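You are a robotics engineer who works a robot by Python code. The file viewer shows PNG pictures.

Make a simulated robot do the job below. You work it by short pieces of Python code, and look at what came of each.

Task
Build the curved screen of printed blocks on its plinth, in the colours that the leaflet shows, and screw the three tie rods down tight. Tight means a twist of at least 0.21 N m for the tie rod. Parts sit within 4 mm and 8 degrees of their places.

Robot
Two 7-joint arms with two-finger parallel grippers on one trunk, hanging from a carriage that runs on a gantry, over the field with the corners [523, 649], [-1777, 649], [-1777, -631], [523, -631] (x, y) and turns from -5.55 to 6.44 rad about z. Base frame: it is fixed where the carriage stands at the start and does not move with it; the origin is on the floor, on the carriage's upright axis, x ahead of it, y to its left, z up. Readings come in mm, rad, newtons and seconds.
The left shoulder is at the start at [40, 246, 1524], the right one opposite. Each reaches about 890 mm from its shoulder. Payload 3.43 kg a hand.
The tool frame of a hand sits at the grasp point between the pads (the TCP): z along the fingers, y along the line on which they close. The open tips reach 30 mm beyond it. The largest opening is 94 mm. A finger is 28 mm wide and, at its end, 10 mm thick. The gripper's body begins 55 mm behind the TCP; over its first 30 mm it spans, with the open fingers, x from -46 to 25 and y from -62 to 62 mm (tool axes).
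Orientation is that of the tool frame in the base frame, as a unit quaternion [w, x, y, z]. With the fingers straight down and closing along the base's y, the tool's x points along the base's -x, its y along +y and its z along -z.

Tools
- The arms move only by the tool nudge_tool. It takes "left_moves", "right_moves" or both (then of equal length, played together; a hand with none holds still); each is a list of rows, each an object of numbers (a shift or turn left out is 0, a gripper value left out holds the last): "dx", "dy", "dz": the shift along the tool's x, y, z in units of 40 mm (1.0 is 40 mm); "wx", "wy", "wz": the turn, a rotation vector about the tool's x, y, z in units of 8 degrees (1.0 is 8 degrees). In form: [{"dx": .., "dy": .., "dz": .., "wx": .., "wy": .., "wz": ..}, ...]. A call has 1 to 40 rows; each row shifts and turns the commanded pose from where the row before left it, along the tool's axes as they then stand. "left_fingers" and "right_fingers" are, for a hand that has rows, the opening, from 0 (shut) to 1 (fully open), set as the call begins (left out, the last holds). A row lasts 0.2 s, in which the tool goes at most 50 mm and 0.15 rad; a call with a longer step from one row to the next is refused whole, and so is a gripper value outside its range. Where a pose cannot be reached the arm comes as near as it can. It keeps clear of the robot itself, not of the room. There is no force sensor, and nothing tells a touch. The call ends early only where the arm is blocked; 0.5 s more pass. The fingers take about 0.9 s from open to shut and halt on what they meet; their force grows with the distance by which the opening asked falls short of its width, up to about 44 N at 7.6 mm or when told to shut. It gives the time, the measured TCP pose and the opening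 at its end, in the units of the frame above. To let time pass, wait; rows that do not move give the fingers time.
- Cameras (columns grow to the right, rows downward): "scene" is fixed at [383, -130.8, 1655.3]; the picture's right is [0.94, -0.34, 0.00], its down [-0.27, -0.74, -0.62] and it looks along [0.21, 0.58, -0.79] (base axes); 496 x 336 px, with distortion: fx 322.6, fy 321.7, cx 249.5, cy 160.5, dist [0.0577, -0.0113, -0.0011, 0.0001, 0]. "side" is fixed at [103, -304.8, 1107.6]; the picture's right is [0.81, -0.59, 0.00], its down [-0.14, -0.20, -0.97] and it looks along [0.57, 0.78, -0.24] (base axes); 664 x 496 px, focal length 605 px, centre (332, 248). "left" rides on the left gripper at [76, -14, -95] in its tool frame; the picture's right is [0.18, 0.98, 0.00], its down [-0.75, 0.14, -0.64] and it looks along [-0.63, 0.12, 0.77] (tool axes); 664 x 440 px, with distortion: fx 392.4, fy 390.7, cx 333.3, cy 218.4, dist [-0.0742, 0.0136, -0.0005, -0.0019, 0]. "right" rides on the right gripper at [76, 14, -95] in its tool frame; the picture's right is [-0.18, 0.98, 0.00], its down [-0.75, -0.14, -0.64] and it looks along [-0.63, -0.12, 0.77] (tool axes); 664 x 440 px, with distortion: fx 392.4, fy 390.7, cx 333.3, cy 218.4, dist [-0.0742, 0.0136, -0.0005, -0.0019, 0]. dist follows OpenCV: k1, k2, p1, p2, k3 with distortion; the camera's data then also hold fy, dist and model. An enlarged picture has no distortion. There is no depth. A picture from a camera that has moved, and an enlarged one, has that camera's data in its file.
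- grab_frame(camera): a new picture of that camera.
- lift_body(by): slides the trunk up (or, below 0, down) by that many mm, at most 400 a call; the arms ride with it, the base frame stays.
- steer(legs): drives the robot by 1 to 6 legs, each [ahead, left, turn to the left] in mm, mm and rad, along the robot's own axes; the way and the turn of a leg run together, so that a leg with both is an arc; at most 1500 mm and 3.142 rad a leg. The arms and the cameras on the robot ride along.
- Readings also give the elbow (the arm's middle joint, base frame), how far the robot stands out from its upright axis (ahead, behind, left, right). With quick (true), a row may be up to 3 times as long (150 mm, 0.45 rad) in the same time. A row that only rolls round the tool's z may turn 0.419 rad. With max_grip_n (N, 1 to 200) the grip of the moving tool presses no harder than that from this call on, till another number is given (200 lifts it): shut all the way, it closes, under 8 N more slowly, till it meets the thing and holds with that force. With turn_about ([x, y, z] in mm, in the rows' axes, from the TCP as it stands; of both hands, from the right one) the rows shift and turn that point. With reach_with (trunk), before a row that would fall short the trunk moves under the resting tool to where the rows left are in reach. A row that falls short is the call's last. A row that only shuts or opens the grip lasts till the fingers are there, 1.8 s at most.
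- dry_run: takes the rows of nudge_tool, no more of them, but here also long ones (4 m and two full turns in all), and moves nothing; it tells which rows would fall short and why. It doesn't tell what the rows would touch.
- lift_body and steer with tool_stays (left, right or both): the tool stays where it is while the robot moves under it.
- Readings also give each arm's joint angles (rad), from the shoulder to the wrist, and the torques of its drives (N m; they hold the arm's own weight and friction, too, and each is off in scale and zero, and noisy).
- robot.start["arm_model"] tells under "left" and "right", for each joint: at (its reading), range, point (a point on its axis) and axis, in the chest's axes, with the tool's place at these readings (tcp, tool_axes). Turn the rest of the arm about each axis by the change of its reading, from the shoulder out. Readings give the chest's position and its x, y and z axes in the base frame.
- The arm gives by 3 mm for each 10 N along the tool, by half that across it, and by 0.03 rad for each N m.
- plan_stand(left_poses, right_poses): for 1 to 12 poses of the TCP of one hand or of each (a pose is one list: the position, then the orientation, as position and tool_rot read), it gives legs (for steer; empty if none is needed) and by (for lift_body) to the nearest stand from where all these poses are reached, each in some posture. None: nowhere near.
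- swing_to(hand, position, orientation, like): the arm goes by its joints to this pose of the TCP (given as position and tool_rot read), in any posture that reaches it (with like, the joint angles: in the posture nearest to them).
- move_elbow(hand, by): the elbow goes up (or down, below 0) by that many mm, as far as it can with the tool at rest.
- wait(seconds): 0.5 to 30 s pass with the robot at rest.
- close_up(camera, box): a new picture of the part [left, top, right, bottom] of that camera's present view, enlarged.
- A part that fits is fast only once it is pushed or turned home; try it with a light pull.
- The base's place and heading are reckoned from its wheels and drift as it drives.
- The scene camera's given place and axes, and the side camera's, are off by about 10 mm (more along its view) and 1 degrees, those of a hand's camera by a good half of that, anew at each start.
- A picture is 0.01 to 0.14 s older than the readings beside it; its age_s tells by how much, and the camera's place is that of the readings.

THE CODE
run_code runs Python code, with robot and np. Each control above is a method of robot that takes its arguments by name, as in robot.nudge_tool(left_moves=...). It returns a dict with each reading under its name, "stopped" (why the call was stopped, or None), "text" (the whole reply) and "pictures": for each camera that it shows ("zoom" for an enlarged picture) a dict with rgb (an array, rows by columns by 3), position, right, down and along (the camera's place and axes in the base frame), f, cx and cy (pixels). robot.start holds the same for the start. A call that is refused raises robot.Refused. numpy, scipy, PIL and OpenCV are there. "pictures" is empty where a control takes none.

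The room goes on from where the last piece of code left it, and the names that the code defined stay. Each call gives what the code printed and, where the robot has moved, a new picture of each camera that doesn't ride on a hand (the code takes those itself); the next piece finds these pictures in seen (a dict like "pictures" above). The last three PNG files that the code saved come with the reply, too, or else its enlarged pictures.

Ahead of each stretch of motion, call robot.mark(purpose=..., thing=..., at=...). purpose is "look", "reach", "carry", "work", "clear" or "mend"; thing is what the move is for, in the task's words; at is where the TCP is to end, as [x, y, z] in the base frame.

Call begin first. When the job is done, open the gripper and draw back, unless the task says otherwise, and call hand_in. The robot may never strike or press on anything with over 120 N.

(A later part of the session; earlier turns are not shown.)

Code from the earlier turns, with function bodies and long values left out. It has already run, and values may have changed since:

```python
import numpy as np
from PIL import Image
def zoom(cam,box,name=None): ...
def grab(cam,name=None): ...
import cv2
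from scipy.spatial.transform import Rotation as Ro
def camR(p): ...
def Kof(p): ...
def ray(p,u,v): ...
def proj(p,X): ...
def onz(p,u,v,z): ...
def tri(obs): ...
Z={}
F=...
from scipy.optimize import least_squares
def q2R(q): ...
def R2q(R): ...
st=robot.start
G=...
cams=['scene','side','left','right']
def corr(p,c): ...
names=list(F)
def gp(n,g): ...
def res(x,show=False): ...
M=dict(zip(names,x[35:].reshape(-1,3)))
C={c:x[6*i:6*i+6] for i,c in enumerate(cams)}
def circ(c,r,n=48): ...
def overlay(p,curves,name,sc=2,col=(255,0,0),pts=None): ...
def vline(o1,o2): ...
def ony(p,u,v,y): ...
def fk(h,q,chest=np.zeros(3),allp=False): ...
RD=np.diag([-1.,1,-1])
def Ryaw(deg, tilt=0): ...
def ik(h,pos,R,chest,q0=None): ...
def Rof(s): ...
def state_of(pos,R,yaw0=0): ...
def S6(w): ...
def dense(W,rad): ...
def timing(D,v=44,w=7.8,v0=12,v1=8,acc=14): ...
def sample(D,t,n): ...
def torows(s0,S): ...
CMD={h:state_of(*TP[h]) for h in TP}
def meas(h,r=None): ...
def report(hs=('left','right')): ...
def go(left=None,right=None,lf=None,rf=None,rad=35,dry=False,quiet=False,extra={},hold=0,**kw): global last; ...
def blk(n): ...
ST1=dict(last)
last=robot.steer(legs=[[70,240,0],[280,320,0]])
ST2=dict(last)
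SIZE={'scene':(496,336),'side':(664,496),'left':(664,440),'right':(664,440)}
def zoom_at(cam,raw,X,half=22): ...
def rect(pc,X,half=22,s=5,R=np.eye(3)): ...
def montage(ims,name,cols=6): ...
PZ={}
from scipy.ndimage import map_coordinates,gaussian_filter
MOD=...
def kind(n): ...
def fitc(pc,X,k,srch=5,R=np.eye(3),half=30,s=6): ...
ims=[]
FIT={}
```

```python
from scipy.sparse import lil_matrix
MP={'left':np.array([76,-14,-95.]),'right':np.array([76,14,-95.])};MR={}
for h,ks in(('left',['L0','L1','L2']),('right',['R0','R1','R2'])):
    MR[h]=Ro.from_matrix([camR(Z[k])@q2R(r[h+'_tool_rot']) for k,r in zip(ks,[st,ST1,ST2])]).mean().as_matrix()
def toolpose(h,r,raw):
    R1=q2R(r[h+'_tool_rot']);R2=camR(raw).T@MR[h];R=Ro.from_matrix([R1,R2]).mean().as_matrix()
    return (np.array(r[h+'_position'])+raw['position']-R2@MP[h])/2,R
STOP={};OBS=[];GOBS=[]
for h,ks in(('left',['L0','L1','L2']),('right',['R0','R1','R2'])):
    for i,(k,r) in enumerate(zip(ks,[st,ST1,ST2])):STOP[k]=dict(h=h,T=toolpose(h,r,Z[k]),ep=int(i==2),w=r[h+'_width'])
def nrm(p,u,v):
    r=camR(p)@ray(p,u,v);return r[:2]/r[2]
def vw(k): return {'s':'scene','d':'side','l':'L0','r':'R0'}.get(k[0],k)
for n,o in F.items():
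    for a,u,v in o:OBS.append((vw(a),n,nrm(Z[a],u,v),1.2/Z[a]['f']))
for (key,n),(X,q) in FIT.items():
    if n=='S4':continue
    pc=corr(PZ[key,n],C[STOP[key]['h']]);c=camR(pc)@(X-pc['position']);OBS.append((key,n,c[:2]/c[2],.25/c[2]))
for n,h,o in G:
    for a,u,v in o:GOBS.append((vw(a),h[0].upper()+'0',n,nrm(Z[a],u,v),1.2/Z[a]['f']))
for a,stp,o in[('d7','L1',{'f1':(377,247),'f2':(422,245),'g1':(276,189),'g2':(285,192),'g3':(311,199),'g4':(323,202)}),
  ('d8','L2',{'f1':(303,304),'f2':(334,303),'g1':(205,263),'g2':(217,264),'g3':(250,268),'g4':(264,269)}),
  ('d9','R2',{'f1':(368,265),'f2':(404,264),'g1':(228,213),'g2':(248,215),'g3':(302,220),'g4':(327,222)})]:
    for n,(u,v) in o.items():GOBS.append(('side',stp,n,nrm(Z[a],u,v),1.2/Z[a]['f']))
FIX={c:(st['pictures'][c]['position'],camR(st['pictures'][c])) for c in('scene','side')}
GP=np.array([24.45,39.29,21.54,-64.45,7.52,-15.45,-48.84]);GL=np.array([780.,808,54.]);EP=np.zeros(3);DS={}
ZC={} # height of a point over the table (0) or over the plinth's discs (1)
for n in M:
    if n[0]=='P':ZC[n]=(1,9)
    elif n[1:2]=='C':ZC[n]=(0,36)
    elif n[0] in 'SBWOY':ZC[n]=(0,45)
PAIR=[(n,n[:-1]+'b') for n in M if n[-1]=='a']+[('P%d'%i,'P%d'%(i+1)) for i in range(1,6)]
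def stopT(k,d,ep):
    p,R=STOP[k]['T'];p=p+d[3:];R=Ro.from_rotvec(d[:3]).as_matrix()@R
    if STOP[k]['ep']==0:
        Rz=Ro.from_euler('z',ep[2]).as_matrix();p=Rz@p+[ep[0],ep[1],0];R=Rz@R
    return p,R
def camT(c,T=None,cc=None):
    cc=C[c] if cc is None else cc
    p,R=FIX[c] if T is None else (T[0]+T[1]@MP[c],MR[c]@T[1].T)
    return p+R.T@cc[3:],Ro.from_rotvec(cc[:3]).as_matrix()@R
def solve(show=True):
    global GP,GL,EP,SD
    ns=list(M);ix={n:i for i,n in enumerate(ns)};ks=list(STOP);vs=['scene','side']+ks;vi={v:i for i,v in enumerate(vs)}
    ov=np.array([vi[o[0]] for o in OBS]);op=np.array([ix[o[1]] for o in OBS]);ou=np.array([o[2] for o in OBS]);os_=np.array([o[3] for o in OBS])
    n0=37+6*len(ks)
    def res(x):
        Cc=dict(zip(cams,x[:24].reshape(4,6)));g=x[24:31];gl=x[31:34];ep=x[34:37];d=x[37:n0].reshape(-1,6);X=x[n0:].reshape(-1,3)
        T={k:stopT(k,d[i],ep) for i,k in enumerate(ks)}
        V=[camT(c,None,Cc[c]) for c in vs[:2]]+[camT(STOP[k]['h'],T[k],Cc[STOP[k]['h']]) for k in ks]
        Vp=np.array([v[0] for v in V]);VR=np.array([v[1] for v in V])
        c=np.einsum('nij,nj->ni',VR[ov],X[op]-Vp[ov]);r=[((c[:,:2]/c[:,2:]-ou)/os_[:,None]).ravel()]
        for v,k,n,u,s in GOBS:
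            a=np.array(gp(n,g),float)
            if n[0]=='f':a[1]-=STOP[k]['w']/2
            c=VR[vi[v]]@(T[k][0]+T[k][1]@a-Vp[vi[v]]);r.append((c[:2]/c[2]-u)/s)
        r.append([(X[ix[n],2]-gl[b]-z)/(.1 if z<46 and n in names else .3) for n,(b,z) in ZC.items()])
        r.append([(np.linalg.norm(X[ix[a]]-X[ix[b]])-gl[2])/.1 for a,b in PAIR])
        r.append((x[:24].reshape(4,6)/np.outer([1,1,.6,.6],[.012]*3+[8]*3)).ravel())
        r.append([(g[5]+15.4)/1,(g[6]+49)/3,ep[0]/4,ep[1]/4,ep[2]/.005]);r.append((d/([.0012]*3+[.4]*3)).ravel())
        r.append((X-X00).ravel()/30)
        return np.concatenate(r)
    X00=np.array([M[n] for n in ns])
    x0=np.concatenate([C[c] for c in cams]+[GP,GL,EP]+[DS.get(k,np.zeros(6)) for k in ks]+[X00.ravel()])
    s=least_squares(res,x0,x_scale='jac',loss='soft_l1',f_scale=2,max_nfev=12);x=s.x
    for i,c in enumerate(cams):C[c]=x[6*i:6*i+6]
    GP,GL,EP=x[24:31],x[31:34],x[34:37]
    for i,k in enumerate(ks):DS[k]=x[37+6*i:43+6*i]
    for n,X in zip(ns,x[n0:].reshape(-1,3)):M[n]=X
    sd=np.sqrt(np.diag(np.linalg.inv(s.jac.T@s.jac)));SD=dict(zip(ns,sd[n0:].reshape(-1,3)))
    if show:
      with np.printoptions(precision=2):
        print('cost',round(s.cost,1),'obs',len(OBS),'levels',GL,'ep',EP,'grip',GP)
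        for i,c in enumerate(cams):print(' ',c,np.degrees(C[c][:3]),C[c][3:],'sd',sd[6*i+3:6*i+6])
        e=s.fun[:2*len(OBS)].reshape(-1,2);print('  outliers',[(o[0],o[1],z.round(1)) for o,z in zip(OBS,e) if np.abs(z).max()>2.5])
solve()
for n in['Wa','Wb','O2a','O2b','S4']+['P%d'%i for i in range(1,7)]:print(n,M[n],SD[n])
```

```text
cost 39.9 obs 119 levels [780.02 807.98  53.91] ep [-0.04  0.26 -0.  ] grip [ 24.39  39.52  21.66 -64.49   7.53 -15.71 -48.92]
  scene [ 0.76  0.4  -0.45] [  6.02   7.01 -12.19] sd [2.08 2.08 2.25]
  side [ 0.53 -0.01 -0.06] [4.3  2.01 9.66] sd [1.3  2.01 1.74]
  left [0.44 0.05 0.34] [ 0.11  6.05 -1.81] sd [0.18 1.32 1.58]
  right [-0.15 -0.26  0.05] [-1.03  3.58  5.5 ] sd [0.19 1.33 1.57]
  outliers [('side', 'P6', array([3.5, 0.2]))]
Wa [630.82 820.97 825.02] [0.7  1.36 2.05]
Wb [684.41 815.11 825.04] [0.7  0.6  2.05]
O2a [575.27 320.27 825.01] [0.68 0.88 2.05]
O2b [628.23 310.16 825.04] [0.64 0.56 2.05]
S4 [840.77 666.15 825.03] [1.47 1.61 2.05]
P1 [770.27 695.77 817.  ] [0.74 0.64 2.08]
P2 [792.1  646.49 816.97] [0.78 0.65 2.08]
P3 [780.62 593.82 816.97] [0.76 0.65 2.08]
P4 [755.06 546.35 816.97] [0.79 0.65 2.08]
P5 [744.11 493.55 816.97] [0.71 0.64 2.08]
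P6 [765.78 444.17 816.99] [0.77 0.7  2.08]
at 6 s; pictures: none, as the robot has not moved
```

```python
def visible(pc,X,T,w,held=None):
    # rough test that the gripper (and a held block) does not hide X
    a=T[1].T@(pc['position']-T[0]);ok=True
    for off in([0,0,0],[9,0,-9],[-9,0,-9],[0,9,-9],[0,-9,-9]):
        b=T[1].T@(X+np.array(off)-T[0]);q=a+np.linspace(0,1,300)[:,None]*(b-a);x,y,z=q.T;y=np.abs(y)
        hit=((np.abs(x)<25)&(y<50)&(z<-55))|((np.abs(x)<16)&(y>w/2)&(y<w/2+16)&(z<2))|((np.abs(x)<14)&(y>w/2)&(y<w/2+10)&(z<31))
        if held is not None:hit|=(np.abs(x)<held)&(y<18)&(z>-8)&(z<40)
        if hit.any():ok=False
    return ok
LIVE=set(n for n in ZC);NS=[0]
def hcam(p,k):
    pos,R=camT(STOP[k]['h'],stopT(k,DS.get(k,np.zeros(6)),EP));q=dict(p);q['position']=pos;q['right'],q['down'],q['along']=R;return q
def newstop(h):
    raw=grab(h);NS[0]+=1;k='%s_%d'%(h[0].upper(),NS[0]);STOP[k]=dict(h=h,T=toolpose(h,last,raw),ep=1,w=last[h+'_width']);Z[k]=raw;return k
def look(h,ns=None,held=None,srch=4,maxd=330,k=None):
    k=k or newstop(h);raw=Z[k];pc0=hcam(raw,k);ims=[];out={}
    for n in sorted(ns or LIVE):
        X=M[n];uv=proj(pc0,X)[0];c=camR(pc0)@(X-pc0['position'])
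        if c[2]<20 or np.linalg.norm(c)>maxd or np.abs(c[:2]/c[2]).max()>1 or not(14<uv[0]<650 and 10<uv[1]<430):continue
        if (pc0['position']-X)[2]<.45*np.linalg.norm(c):continue
        if not visible(pc0,X,STOP[k]['T'],STOP[k]['w'],held):continue
        p=zoom_at(h,raw,X)
        if p is None:continue
        pc=hcam(p,k);Xf,q,vis=fitc(pc,X,kind(n),srch);c=camR(pc)@(Xf-pc['position'])
        good=q>1.45 and np.abs(Xf-X).max()<srch
        if good:OBS.append((k,n,c[:2]/c[2],.25/c[2]));out[n]=Xf
        cv2.putText(vis,'%s %s %.1f%s'%(k,n,q,'' if good else ' X'),(3,14),0,.5,(255,0,0));ims.append(vis)
    with np.printoptions(precision=1):print(k,' '.join('%s%s'%(n,(X-M[n])[:2]) for n,X in out.items()))
    return k,ims
def pose(k):
    return state_of(*stopT(k,DS.get(k,np.zeros(6)),EP),CMD[STOP[k]['h']][3])
last=robot.lift_body(by=-84)
for h in CMD:CMD[h]=meas(h)
report()
kl,i1=look('left');kr,i2=look('right');montage(i1+i2,'c.png')
Image.fromarray(Z[kl]['rgb']).save('a.png');Image.fromarray(Z[kr]['rgb']).save('b.png')
solve();print(blk('W'),blk('O2'),pose(kl),pose(kr))
```

```text
left at [653.7  820.1  915.6   -5.62  -0.13  -0.22] err [0. 0. 0. 0. 0. 0.] w 48.4 tq [ 3.6   0.36  0.56  9.25 -0.06  0.07 -0.02]
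  right at [601.5  317.   915.9   -9.17   0.13   0.22] err [0. 0. 0. 0. 0. 0.] w 47.6 tq [ 0.96 -0.38  0.15  8.72  0.06 -0.03  0.03]
  t 7.8 chest [348.6, 559.9, 1440.8] stopped None
L_1 B1b[ 0.1 -0.1] B2b[-0.2 -0.5] S1[-0.5 -1.6] Wa[-0. -1.] Wb[-0.5  0.2]
R_2 B4b[ 0.9 -1.1] B5a[ 0.6 -1.4] B5b[ 1.  -1.3] B6b[ 1.2 -1.7] O2a[ 0.8 -3.1] O2b[ 0.5 -1.3] P6[ 1.4 -1.1] WCa[ 0.8 -1.5] Yb[ 0.5 -1.9]
cost 42.8 obs 133 levels [778.95 807.23  54.04] ep [-0.75 -0.19 -0.  ] grip [ 24.4   39.74  21.79 -63.95   7.56 -16.2  -48.42]
  scene [ 0.89  0.32 -0.37] [  4.93   6.3  -14.95] sd [1.98 1.98 2.13]
  side [ 0.53 -0.05  0.01] [4.54 3.15 6.4 ] sd [1.11 2.01 1.5 ]
  left [0.47 0.22 0.4 ] [ 0.29  5.53 -1.85] sd [0.17 1.33 1.57]
  right [-0.14 -0.03  0.09] [-0.74  3.15  5.7 ] sd [0.16 1.33 1.57]
  outliers [('side', 'P6', array([3.5, 0. ]))]
[657.38 816.84  -5.13] [601.87 313.38  -9.41] [654.46 819.53 915.7   -5.59  -0.13  -0.22] [600.69 317.17 916.05  -9.16   0.05   0.21]
at 8 s; pictures: scene, side, c.png, a.png, b.png
```

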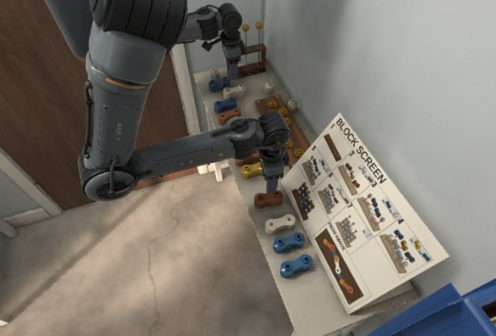

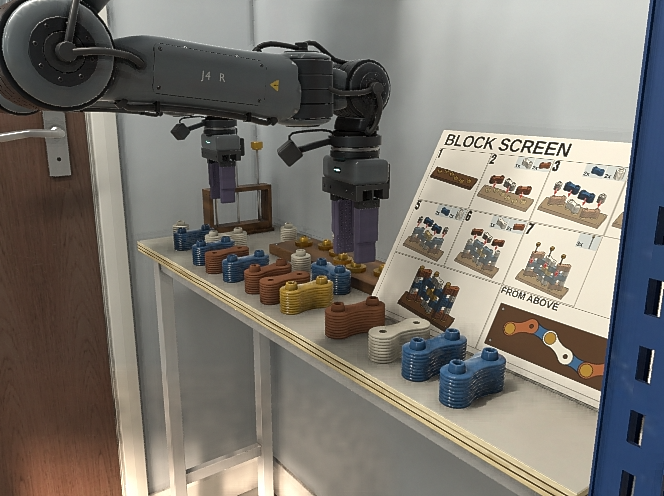

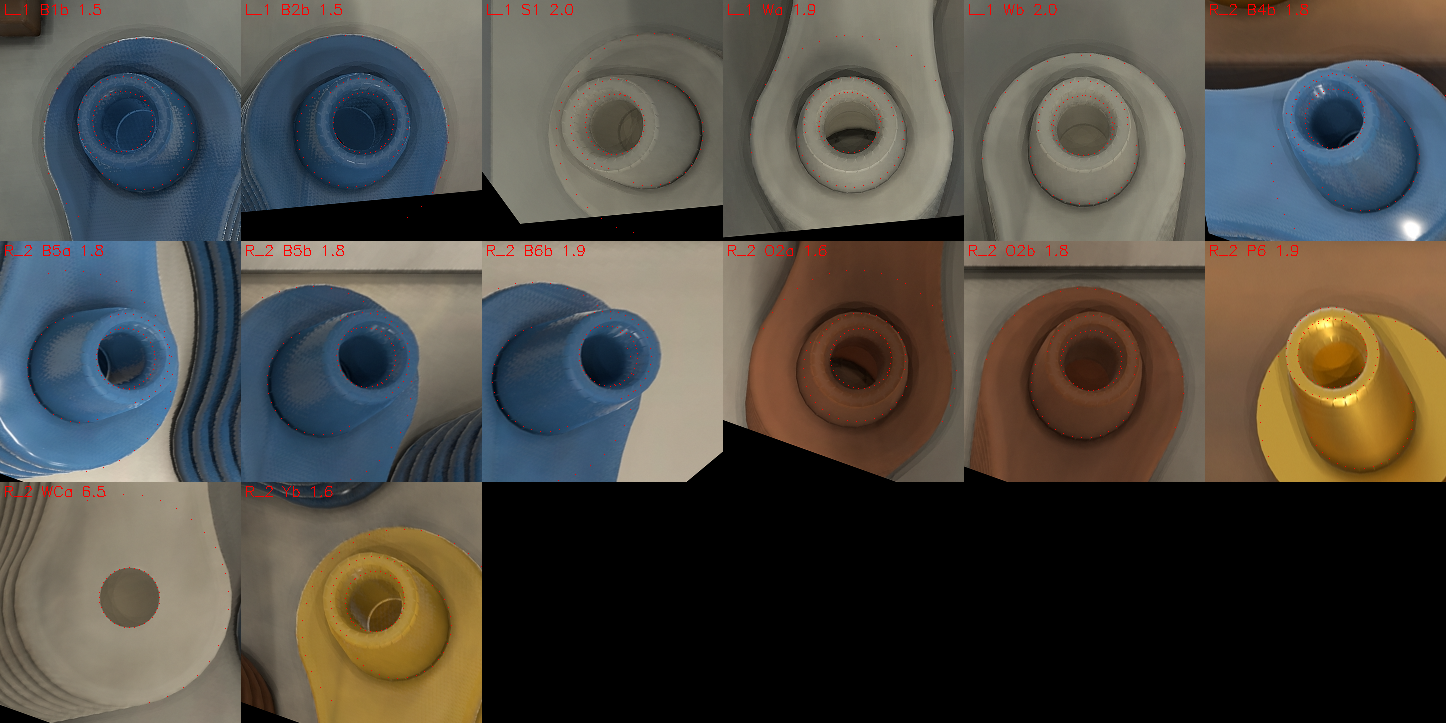

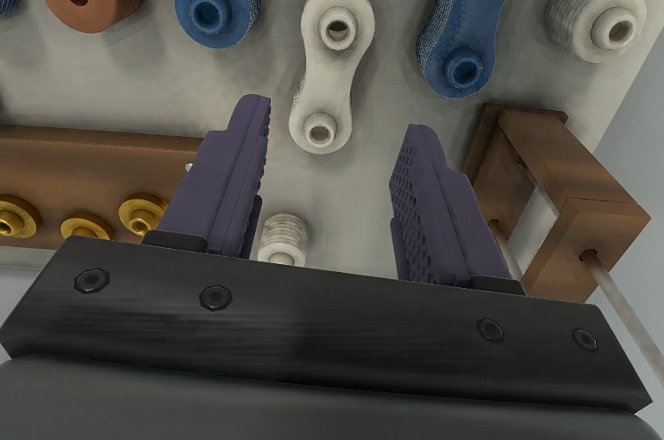

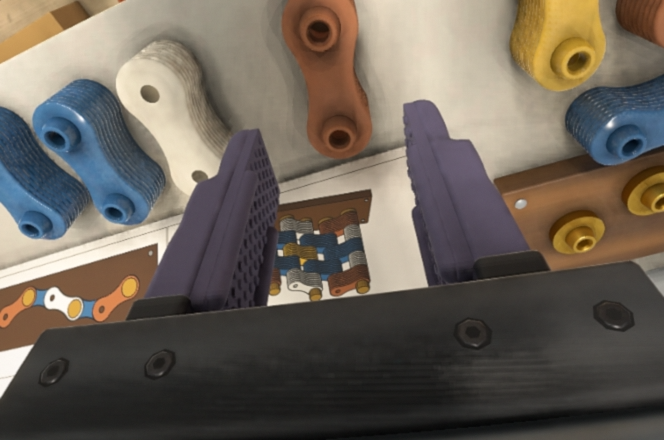

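```python
import inspect
# the mast still swayed a little right after the drive: trust those two stops less
STOP['L2']['sg']=STOP['R2']['sg']=3
def solve(show=True):
    global GP,GL,EP,SD
    ns=list(M);ix={n:i for i,n in enumerate(ns)};ks=list(STOP);vs=['scene','side']+ks;vi={v:i for i,v in enumerate(vs)}
    ov=np.array([vi[o[0]] for o in OBS]);op=np.array([ix[o[1]] for o in OBS]);ou=np.array([o[2] for o in OBS]);os_=np.array([o[3] for o in OBS])
    n0=37+6*len(ks);sg=np.array([STOP[k].get('sg',1) for k in ks])[:,None]
    Tp=np.array([STOP[k]['T'][0] for k in ks]);TR=np.array([STOP[k]['T'][1] for k in ks]);e0=np.array([STOP[k]['ep']==0 for k in ks]);hi=np.array([cams.index(STOP[k]['h']) for k in ks])
    mp=np.array([MP[STOP[k]['h']] for k in ks]);mr=np.array([MR[STOP[k]['h']] for k in ks])
    gv=np.array([vi[o[0]] for o in GOBS]);gk=np.array([vi[o[1]]-2 for o in GOBS]);gn=['g1','g2','g3','g4','f1','f2'];gi=np.array([gn.index(o[2]) for o in GOBS])
    gw=np.array([[0,-STOP[o[1]]['w']/2*(o[2][0]=='f'),0] for o in GOBS]);gu=np.array([o[3] for o in GOBS]);gs=np.array([o[4] for o in GOBS])
    zi=np.array([ix[n] for n in ZC]);zb=np.array([ZC[n][0] for n in ZC]);zz=np.array([ZC[n][1] for n in ZC]);zs=np.array([.1 if n in names else .4 for n in ZC])
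    pa=np.array([ix[a] for a,b in PAIR]);pb=np.array([ix[b] for a,b in PAIR])
    fp=np.array([FIX[c][0] for c in vs[:2]]);fr=np.array([FIX[c][1] for c in vs[:2]])
    def res(x):
        Cc=x[:24].reshape(4,6);g=x[24:31];gl=x[31:34];ep=x[34:37];d=x[37:n0].reshape(-1,6);X=x[n0:].reshape(-1,3)
        p=Tp+d[:,3:];R=Ro.from_rotvec(d[:,:3]).as_matrix()@TR;Rz=Ro.from_rotvec([0,0,ep[2]]).as_matrix()
        p[e0]=p[e0]@Rz.T+[ep[0],ep[1],0];R[e0]=Rz@R[e0]
        Vp=np.vstack([fp,p+np.einsum('nij,nj->ni',R,mp)]);VR=np.concatenate([fr,mr@R.transpose(0,2,1)]);cc=Cc[np.r_[0,1,hi]]
        Vp=Vp+np.einsum('nji,nj->ni',VR,cc[:,3:]);VR=Ro.from_rotvec(cc[:,:3]).as_matrix()@VR
        c=np.einsum('nij,nj->ni',VR[ov],X[op]-Vp[ov]);r=[((c[:,:2]/c[:,2:]-ou)/os_[:,None]).ravel()]
        a=np.array([gp(n,g) for n in gn])[gi]+gw;c=np.einsum('nij,nj->ni',VR[gv],p[gk]+np.einsum('nij,nj->ni',R[gk],a)-Vp[gv]);r.append(((c[:,:2]/c[:,2:]-gu)/gs[:,None]).ravel())
        r.append((X[zi,2]-gl[zb]-zz)/zs);r.append((np.linalg.norm(X[pa]-X[pb],axis=1)-gl[2])/.1)
        r.append((Cc/np.outer([1,1,.6,.6],[.012]*3+[8]*3)).ravel())
        r.append([(g[5]+15.4)/1,(g[6]+49)/3,ep[0]/4,ep[1]/4,ep[2]/.005]);r.append((d/sg/([.0012]*3+[.4]*3)).ravel())
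        r.append((X-X00).ravel()/30)
        return np.concatenate(r)
    X00=np.array([M[n] for n in ns])
    x=np.concatenate([C[c] for c in cams]+[GP,GL,EP]+[DS.get(k,np.zeros(6)) for k in ks]+[X00.ravel()])
    for it in range(6):
        r=res(x)
        if it%3==0:J=np.array([(res(x+1e-5*e)-r)/1e-5 for e in np.eye(len(x))]).T
        w=1/np.sqrt(1+(r/2)**2);H=J.T@(J*w[:,None]);x=x-np.linalg.solve(H,J.T@(w*r))
    r=res(x)
    for i,c in enumerate(cams):C[c]=x[6*i:6*i+6]
    GP,GL,EP=x[24:31],x[31:34],x[34:37]
    for i,k in enumerate(ks):DS[k]=x[37+6*i:43+6*i]
    for n,X in zip(ns,x[n0:].reshape(-1,3)):M[n]=X
    sd=np.sqrt(np.diag(np.linalg.inv(H)));SD=dict(zip(ns,sd[n0:].reshape(-1,3)))
    with np.printoptions(precision=2):
        print('chi2',round(r@r,1),'obs',len(OBS),'levels',GL)
        if show:
          for i,c in enumerate(cams):print(' ',c,np.degrees(C[c][:3]),C[c][3:],'sd',sd[6*i+3:6*i+6])
        e=r[:2*len(OBS)].reshape(-1,2);o=[(o[0],o[1],z.round(1)) for o,z in zip(OBS,e) if np.abs(z).max()>3.6]
        if o:print('  outliers',o)
solve()
CMD['left'][:4]=pose(kl)[:4];CMD['right'][:4]=pose(kr)[:4]
def at(b,z,t=0): return [b[0],b[1],z,b[2],t,0]
w,o=blk('W'),blk('O2');print(w,o)
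robot.mark(purpose='reach',thing='white block and orange block for the first layer',at=[w[0],w[1],GL[0]+38])
go([at(w,865),at(w,GL[0]+38)],[at(o,865),at(o,GL[0]+38)],v=30)
kl,i1=look('left');kr,i2=look('right');montage(i1+i2,'c.png')
Image.fromarray(Z[kl]['rgb']).save('a.png');Image.fromarray(Z[kr]['rgb']).save('b.png')
solve();print(blk('W'),blk('O2'),pose(kl),pose(kr))
```

```text
chi2 89.0 obs 133 levels [778.85 807.17  54.08]
  scene [ 0.86  0.3  -0.33] [  4.95   6.98 -15.44] sd [2.03 1.97 2.07]
  side [ 0.51 -0.04  0.03] [5.13 3.55 5.86] sd [1.3  1.95 1.49]
  left [0.51 0.22 0.4 ] [ 0.29  5.37 -1.67] sd [0.18 1.29 1.53]
  right [-0.1  -0.03  0.07] [-0.74  2.99  5.88] sd [0.16 1.29 1.52]
[657.65 816.89  -5.11] [602.22 313.02  -9.41]
5 rows
  left at [658.3  817.2  815.9   -5.04  -0.12  -0.22] err [ 0.65  0.31 -0.95  0.07 -0.12 -0.22] w 48.4 tq [ 4.05 -0.44  0.94  8.99 -0.16 -0.06 -0.01]
  right at [603.6  315.4  815.    -9.18   0.12   0.11] err [ 1.38  2.38 -1.85  0.24  0.12  0.11] w 47.6 tq [ 1.36 -0.08 -0.55  8.25  0.14 -0.18  0.06]
  t 10.0 chest [348.7, 559.9, 1440.7] stopped None
L_3 B1b[ 1.2 -0.7] B2b[0.6 0.4] Wa[ 1.3 -0. ]
R_4 O2a[-0.4  0.4] O2b[-0.7  0.8] WCa[-0.1  0.8]
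chi2 100.2 obs 139 levels [778.57 806.91  54.08]
  scene [ 0.88  0.23 -0.38] [  3.96   6.72 -15.59] sd [1.98 1.91 2.01]
  side [ 0.52 -0.12  0.02] [3.96 3.57 5.49] sd [1.14 1.95 1.33]
  left [0.53 0.25 0.38] [ 0.34  5.38 -1.61] sd [0.17 1.28 1.52]
  right [-0.12  0.02  0.03] [-0.67  3.06  5.95] sd [0.15 1.29 1.52]
[658.39 816.91  -5.24] [602.27 313.12  -9.35] [657.86 818.07 816.15  -5.03  -0.11  -0.23] [603.8  313.73 815.41  -9.17   0.09   0.09]
at 10 s; pictures: scene, side, c.png, a.png, b.png
```

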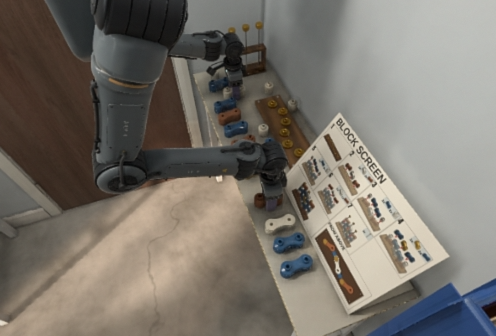

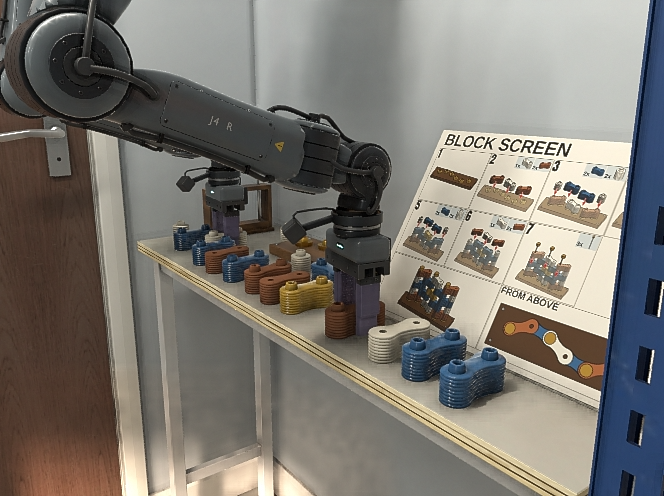

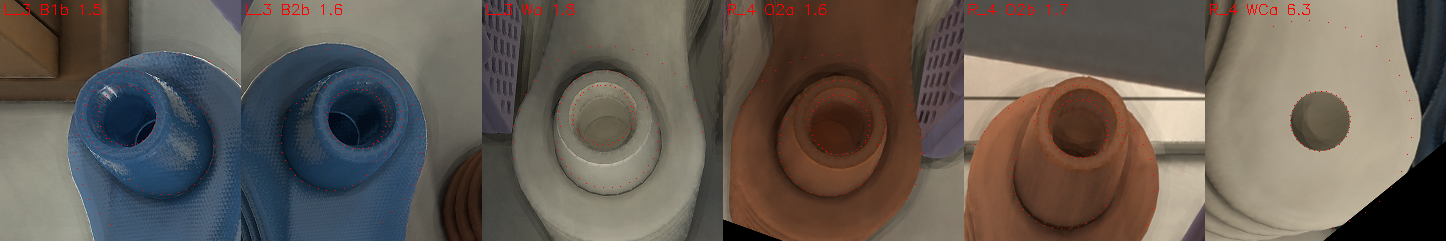

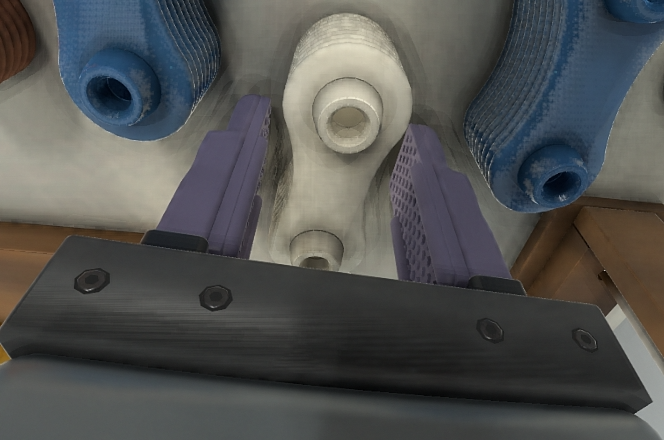

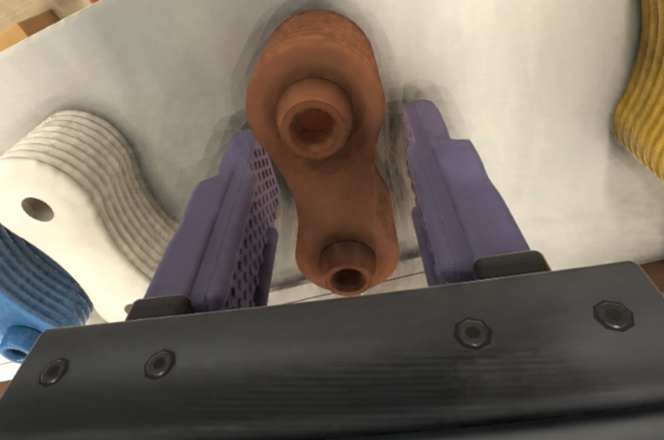

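```python
OBS[:]=[o for o in OBS if not(o[0]==kl and o[1]=='Wa')]
solve(False)
tests=[]
for h,k,n in[('left',kl,'Wa'),('right',kr,'O2a'),('right',kr,'O2b'),('left',kl,'B1b')]:
    tests.append((hcam(zoom_at(h,Z[k],M[n]),k),n))
ims=[]
for pc,n in tests:
    for dz in(0,-9):
        im=rect(pc,M[n]+[0,0,dz],12,14).copy()
        for r in([5,7.5] if dz==0 else[9]):
            for a in np.arange(0,6.28,.2):cv2.circle(im,(int(round(168+14*r*np.cos(a))),int(round(168+14*r*np.sin(a)))),1,(255,0,0),-1)
        ims.append(im)
montage(ims,'a.png',4)
```

```text
chi2 98.8 obs 138 levels [778.51 806.85  54.09]
at 10 s; pictures: a.png
```

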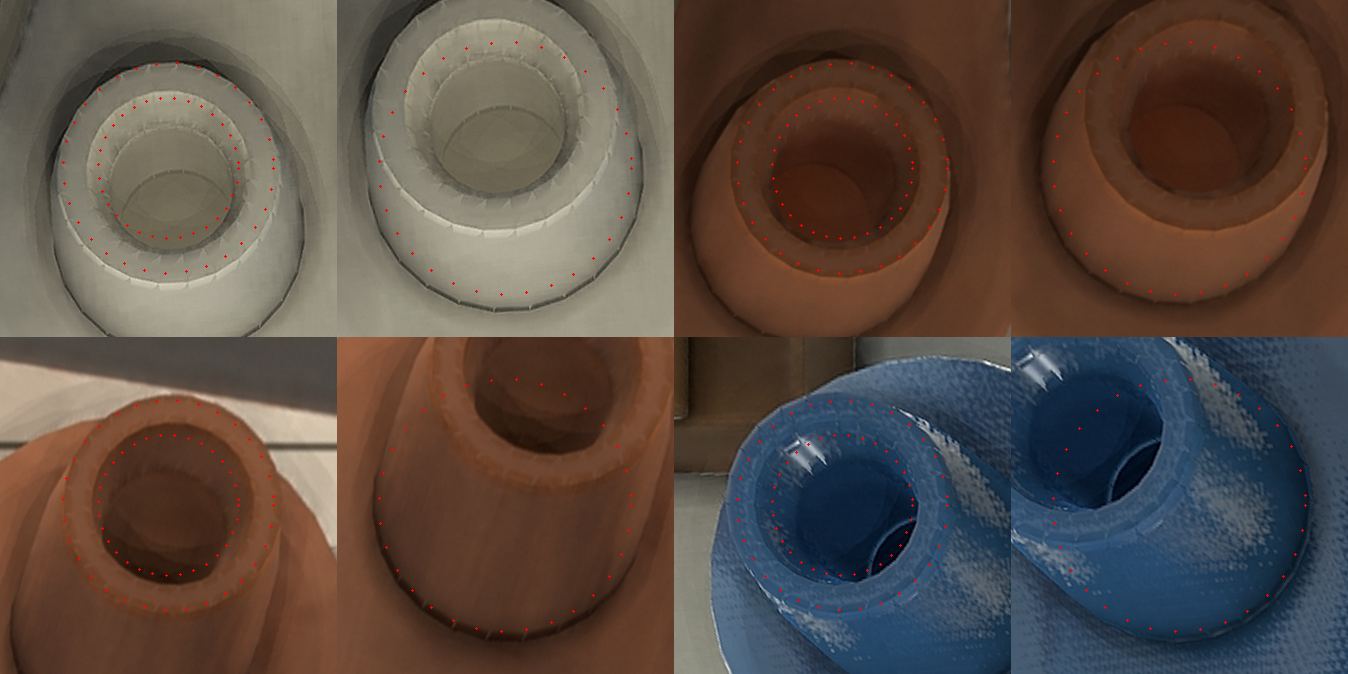

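```python
MOD['stud']=[(9.45,-9,-1,1.2),(7.7,0,0,.9),(5.75,0,0,.9),(17.9,-10.8,1,.4)]
MOD['post']=[(17.5,-9,1,.7),(9.4,-9,-1,.8),(7.7,0,0,1),(5.75,0,0,.9)]
ims=[]
for pc,n in tests:
    X,q,v=fitc(pc,M[n],'stud',4);ims.append(v);print(n,X-M[n],q)
def retire(*ns):
    for n in ns:LIVE.discard(n)
retire('Wa','Wb','O2a','O2b')
def grip(lf=None,rf=None,**extra):
    global last
    a={}
    if lf is not None:a.update(left_moves=[{'dx':0}],left_fingers=lf/94)
    if rf is not None:a.update(right_moves=[{'dx':0}],right_fingers=rf/94)
    last=robot.nudge_tool(**a,**extra);report([h for h,f in(('left',lf),('right',rf)) if f is not None])
grip(0,0)
HELD={}
def inhand(h,k,guess,kd='stud',double=True,srch=4):
    # guess: tool coordinates of the middle of the top (stud top or cap face); gives the fitted tool coordinates
    T=stopT(k,DS.get(k,np.zeros(6)),EP);raw=Z[k];out=[];ims=[]
    Rb=T[1]@guess[1]
    for sx in([27,-27] if double else[0]):
        X=T[0]+T[1]@guess[0]+Rb@[-sx,0,0];p=zoom_at(h,raw,X)
        Xf,q,v=fitc(hcam(p,k),X,kd,srch,Rb);out.append(T[1].T@(Xf-T[0]));cv2.putText(v,'%s held %.1f'%(k,q),(3,14),0,.5,(255,0,0));ims.append(v)
    with np.printoptions(precision=2):print(' in hand',h,*out)
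    return out,ims
kl=newstop('left');kr=newstop('right')
ol,i1=inhand('left',kl,(np.array([0,0,pose(kl)[2]-GL[0]-45]),RD));orr,i2=inhand('right',kr,(np.array([0,0,pose(kr)[2]-GL[0]-45]),RD))
montage(ims+i1+i2,'c.png',4)
Image.fromarray(Z[kl]['rgb']).save('a.png');Image.fromarray(Z[kr]['rgb']).save('b.png');print(pose(kl),pose(kr))
```

```text
Wa [-0.25  0.05  0.  ] 2.2522097326228026
O2a [-0.05  0.2   0.  ] 2.0389796220878615
O2b [ 0.2  -0.35  0.  ] 2.2833617688563836
B1b [0.35 0.2  0.  ] 1.5711601047527477
  left at [658.3  817.   815.9   -5.04  -0.12  -0.22] err [ 0.65  0.11 -0.95  0.07 -0.12 -0.22] w 28.9 tq [ 3.55  0.38  0.65  8.97 -0.11  0.   -0.02]
  right at [603.5  315.   815.    -9.64   0.12   0.1 ] err [ 1.28  1.98 -1.85 -0.23  0.12  0.1 ] w 29.2 tq [ 1.14 -1.29 -0.04  8.42 -0.03 -0.13 -0.05]
  t 10.9 chest [348.6, 559.8, 1440.7] stopped None
 in hand left [27.05  0.3  -7.49] [-27.7    0.1   -7.49]
 in hand right [28.15 -0.1  -7.54] [-26.55  -0.15  -7.54]
[658.51 817.71 816.01  -5.07  -0.12  -0.26] [603.1  314.37 815.96  -9.51   0.1    0.1 ]
at 11 s; pictures: scene, side, c.png, a.png, b.png
```

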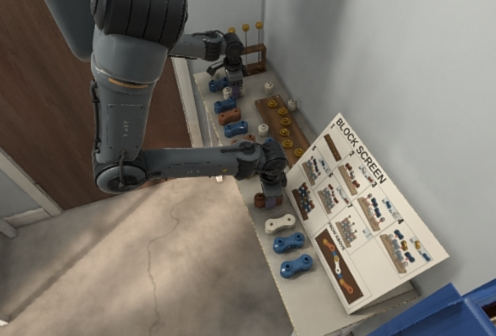

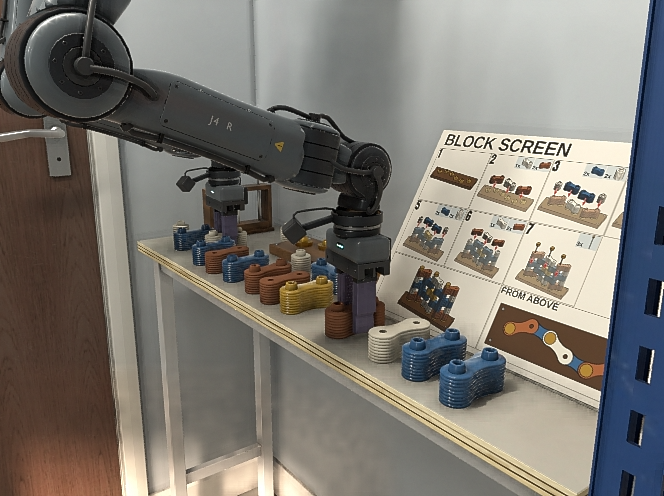

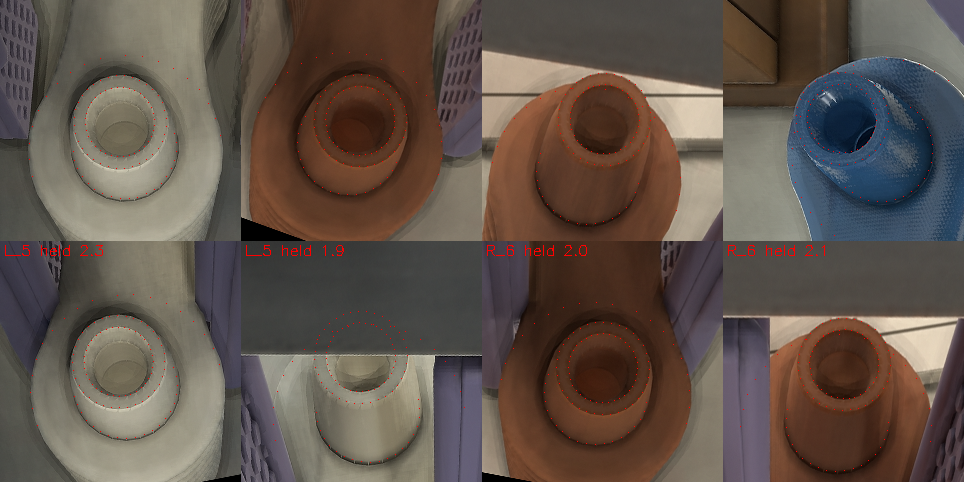

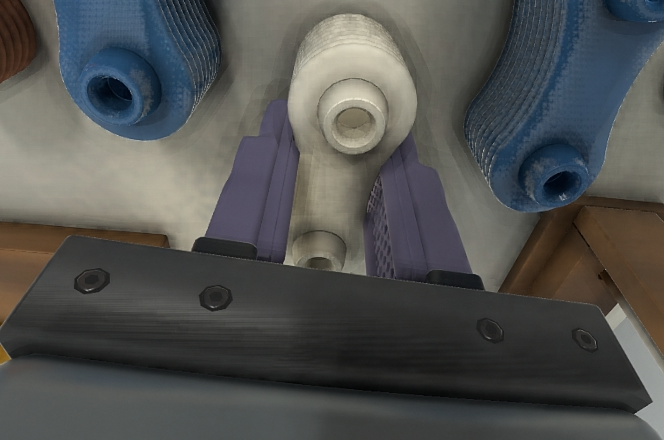

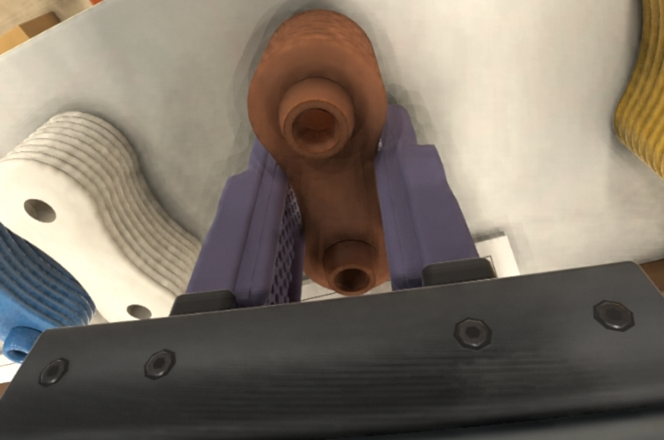

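```python
def sethold(h,o,top=45):
    o=np.array(o);c=o.mean(0);ang=0 if len(o)==1 else np.degrees(np.arctan2(o[0][1]-o[1][1],o[0][0]-o[1][0]))
    HELD[h]=dict(c=c+[0,0,top],ang=ang);print(' held',h,HELD[h])
sethold('left',ol);sethold('right',orr)
def place_state(h,a,b,zb,up=0):
    d=a-b;yaw=np.degrees(np.arctan2(d[1],d[0]))-180+HELD[h]['ang'];c=np.r_[(a+b)[:2]/2,zb+up]
    return np.r_[c-Ryaw(yaw)@HELD[h]['c'],yaw,0,0]
def sync(h,k):
    CMD[h]=pose(k)
sync('left',kl);sync('right',kr)
tg=place_state('left',M['P3'],M['P4'],GL[1],20);print(tg)
c=CMD['left'];Wp=[np.r_[c[:2],895,c[3],0,0],np.r_[tg[:2],895,tg[3:]],tg]
go(Wp,dry=True)
robot.mark(purpose='carry',thing='white block of the first layer',at=list(place_state('left',M['P3'],M['P4'],GL[1])[:3]))
go(Wp)
kl,i1=look('left',held=45);solve();print(pose(kl),tg)
ol,i2=inhand('left',kl,(HELD['left']['c']-[0,0,45],RD));montage(i1+i2,'c.png')
Image.fromarray(Z[kl]['rgb']).save('a.png')
zoom('side',[290,205,400,287],'b.png');
```

```text
held left {'c': array([-0.33,  0.2 , 37.51]), 'ang': np.float64(0.20929872021973248)}
 held right {'c': array([ 0.8 , -0.12, 37.46]), 'ang': np.float64(0.05237272719889834)}
[ 768.76  568.68  864.35 -118.22    0.      0.  ]
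19 rows: every row is in reach
19 rows
  left at [ 768.9   568.9   866.6  -118.41    0.33   -0.34] err [ 0.14  0.22  2.25 -0.18  0.33 -0.34] w 28.9 tq [13.02 -6.76  1.88 10.04 -0.07 -0.13 -0.05]
  t 15.1 chest [348.5, 559.9, 1440.7] stopped None
L_7 S2[0.1 0.1]
chi2 98.9 obs 139 levels [778.48 806.81  54.09]
  scene [ 0.88  0.23 -0.37] [  3.97   6.77 -15.53] sd [1.86 1.89 1.98]
  side [ 0.52 -0.11  0.02] [4.02 3.61 5.5 ] sd [1.13 1.95 1.26]
  left [0.53 0.25 0.39] [ 0.33  5.36 -1.53] sd [0.17 1.28 1.51]
  right [-0.12  0.02  0.03] [-0.67  3.04  6.02] sd [0.15 1.28 1.51]
[ 768.98  569.01  865.81 -118.35    0.29   -0.33] [ 768.76  568.68  864.35 -118.22    0.      0.  ]
 in hand left [27.02  0.35 -7.49] [-27.73   0.15  -7.49]
at 15 s; pictures: scene, side, c.png, a.png, b.png
```

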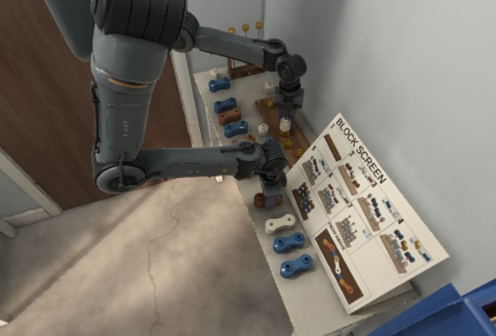

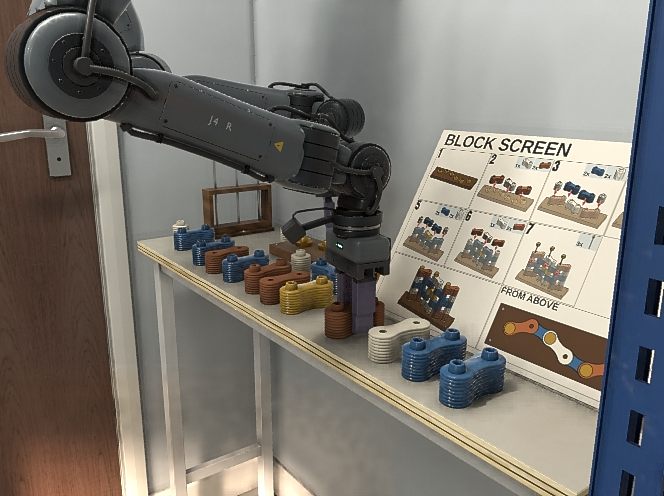

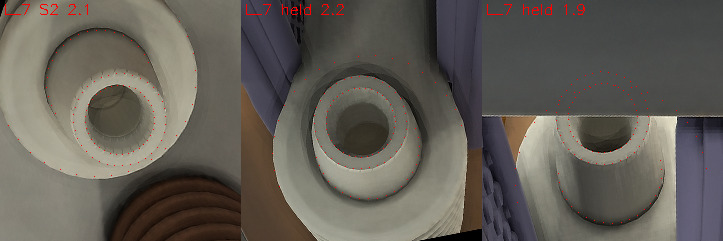

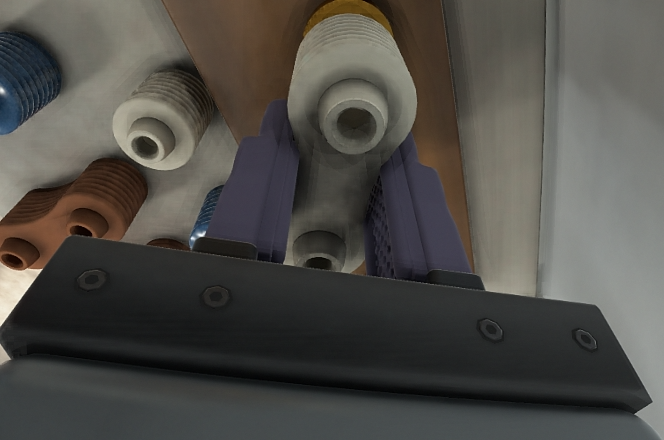

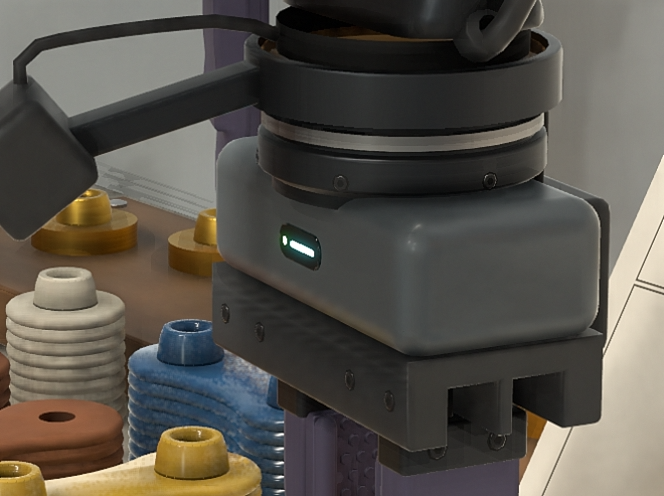

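```python
sync('left',kl)
tg=place_state('left',M['P3'],M['P4'],GL[1],0)
t1=tg.copy();t1[2]+=11
go([t1,tg+[0,0,-1,0,0,0]],v=8,v0=6,v1=4,rad=4)
kl,i1=look('left',held=45);print(pose(kl),tg)
ol,i2=inhand('left',kl,(HELD['left']['c']-[0,0,45],RD));montage(i1+i2,'c.png')
Image.fromarray(Z[kl]['rgb']).save('a.png')
p=zoom('scene',[245,105,328,161]);pc=corr(p,C['scene'])
overlay(pc,[circ(M[n]+[0,0,d],r) for n in('P3','P4') for d,r in((36,7.7),(25,18),(-7,18))],'b.png')
```

```text
3 rows
  left at [ 767.1   568.7   843.5  -118.15   -0.2    -0.12] err [-1.72 -0.    0.18  0.07 -0.2  -0.12] w 28.9 tq [13.12 -6.44  1.97  8.93 -0.15 -0.05 -0.09]
  t 16.2 chest [348.6, 559.9, 1440.8] stopped None
L_8 S2[-0.5  0.4]
[ 768.4   568.98  843.83 -118.2    -0.18   -0.18] [ 768.82  568.7   844.32 -118.22    0.      0.  ]
 in hand left [27.02  0.35 -7.49] [-27.73   0.15  -7.49]
at 16 s; pictures: scene, side, c.png, a.png, b.png
```

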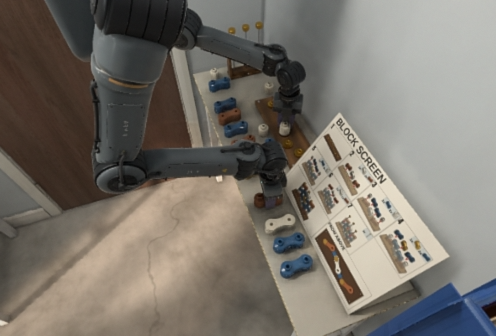

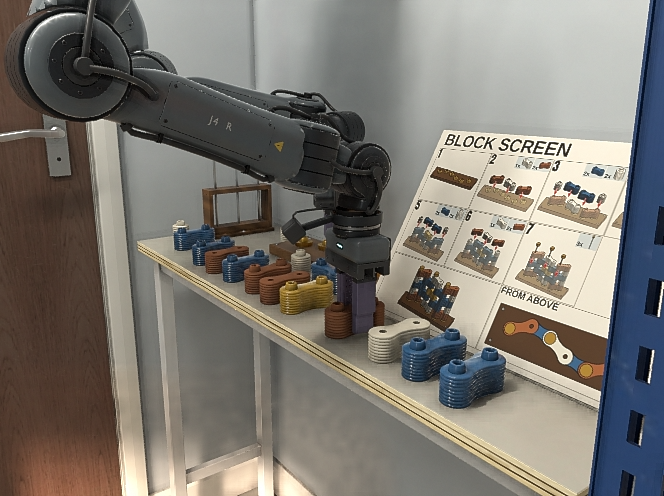

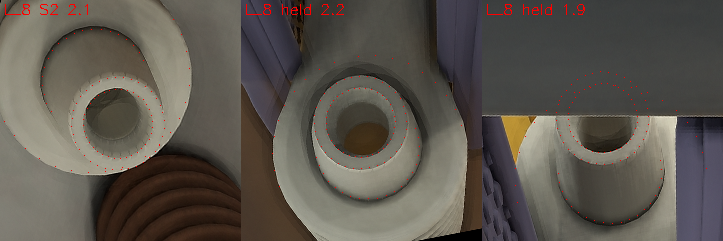

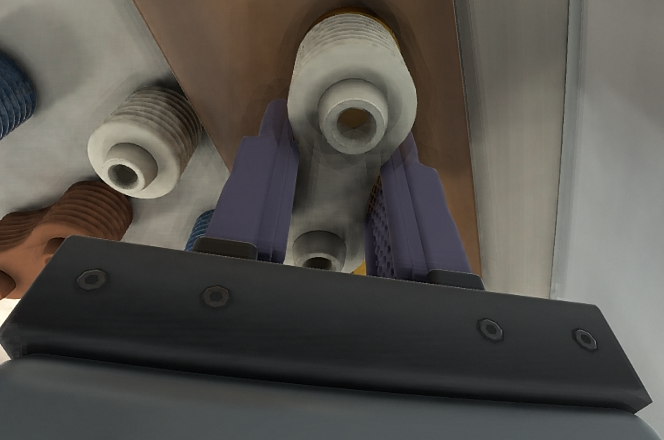

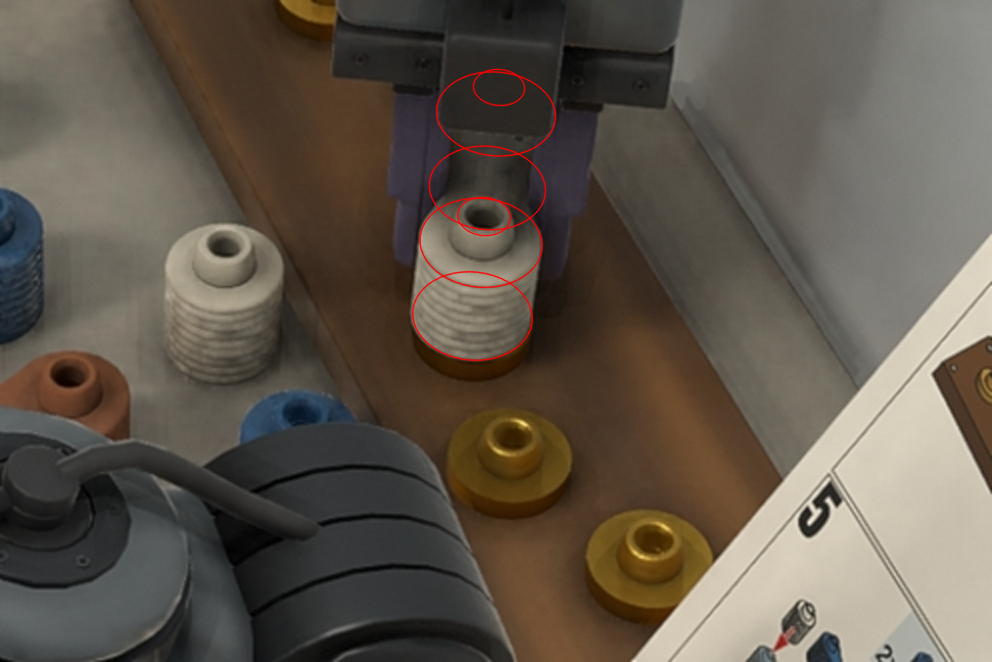

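```python
def force(h,r,r0):
    p,R,pts,ax=fk(h,r[h+'_joint angles'],allp=True);J=np.cross(ax,(p-pts)/1000)
    d=np.array(r[h+'_joint torques'])-np.array(r0[h+'_joint torques'])
    return -np.linalg.lstsq(J[:6],d[:6],rcond=None)[0]
r0=last;c=CMD['left'].copy()
robot.mark(purpose='work',thing='white block of the first layer, pressed home and tried',at=list(tg[:3]))
go([c+[0,0,-4,0,0,0]],v=4,v0=3,v1=3);print('F',force('left',last,r0))
kl,i1=look('left',held=45);print(pose(kl));ol,i2=inhand('left',kl,(HELD['left']['c']-[0,0,45],RD))
zoom('scene',[260,115,310,149],'a.png')
go([c+[0,0,3.5,0,0,0]],v=4,v0=3,v1=3);print('F',force('left',last,r0))
kl,i1=look('left',held=45);print(pose(kl));ol,i2=inhand('left',kl,(HELD['left']['c']-[0,0,45],RD))
zoom('scene',[260,115,310,149],'b.png');
```

```text
2 rows
  left at [ 767.6   568.5   843.4  -118.25   -0.24   -0.27] err [-1.22 -0.2   4.08 -0.02 -0.24 -0.27] w 28.9 tq [11.32 -4.07  1.39  5.9   0.32  0.67  0.  ]
  t 16.8 chest [348.5, 560.0, 1441.0] stopped None
F [-5.11  1.79 13.2 ]
L_9 S2[-0.4  0.3]
[ 768.89  568.75  843.73 -118.28   -0.17   -0.32]
 in hand left [27.02  0.3  -7.49] [-27.73   0.15  -7.49]
2 rows
  left at [ 768.2   567.8   848.6  -118.25   -0.08    0.35] err [-0.62 -0.9   1.78 -0.03 -0.08  0.35] w 28.9 tq [14.25 -6.74  2.1   9.37 -0.1  -0.1  -0.09]
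  t 17.5 chest [348.6, 559.8, 1440.6] stopped None
F [-1.04  0.12 -1.04]
L_10 S2[-1.  -0.5]
[ 768.75  568.06  848.28 -118.24   -0.04    0.24]
 in hand left [26.98  0.35 -7.49] [-27.73   0.15  -7.49]
at 18 s; pictures: scene, side, a.png, b.png
```

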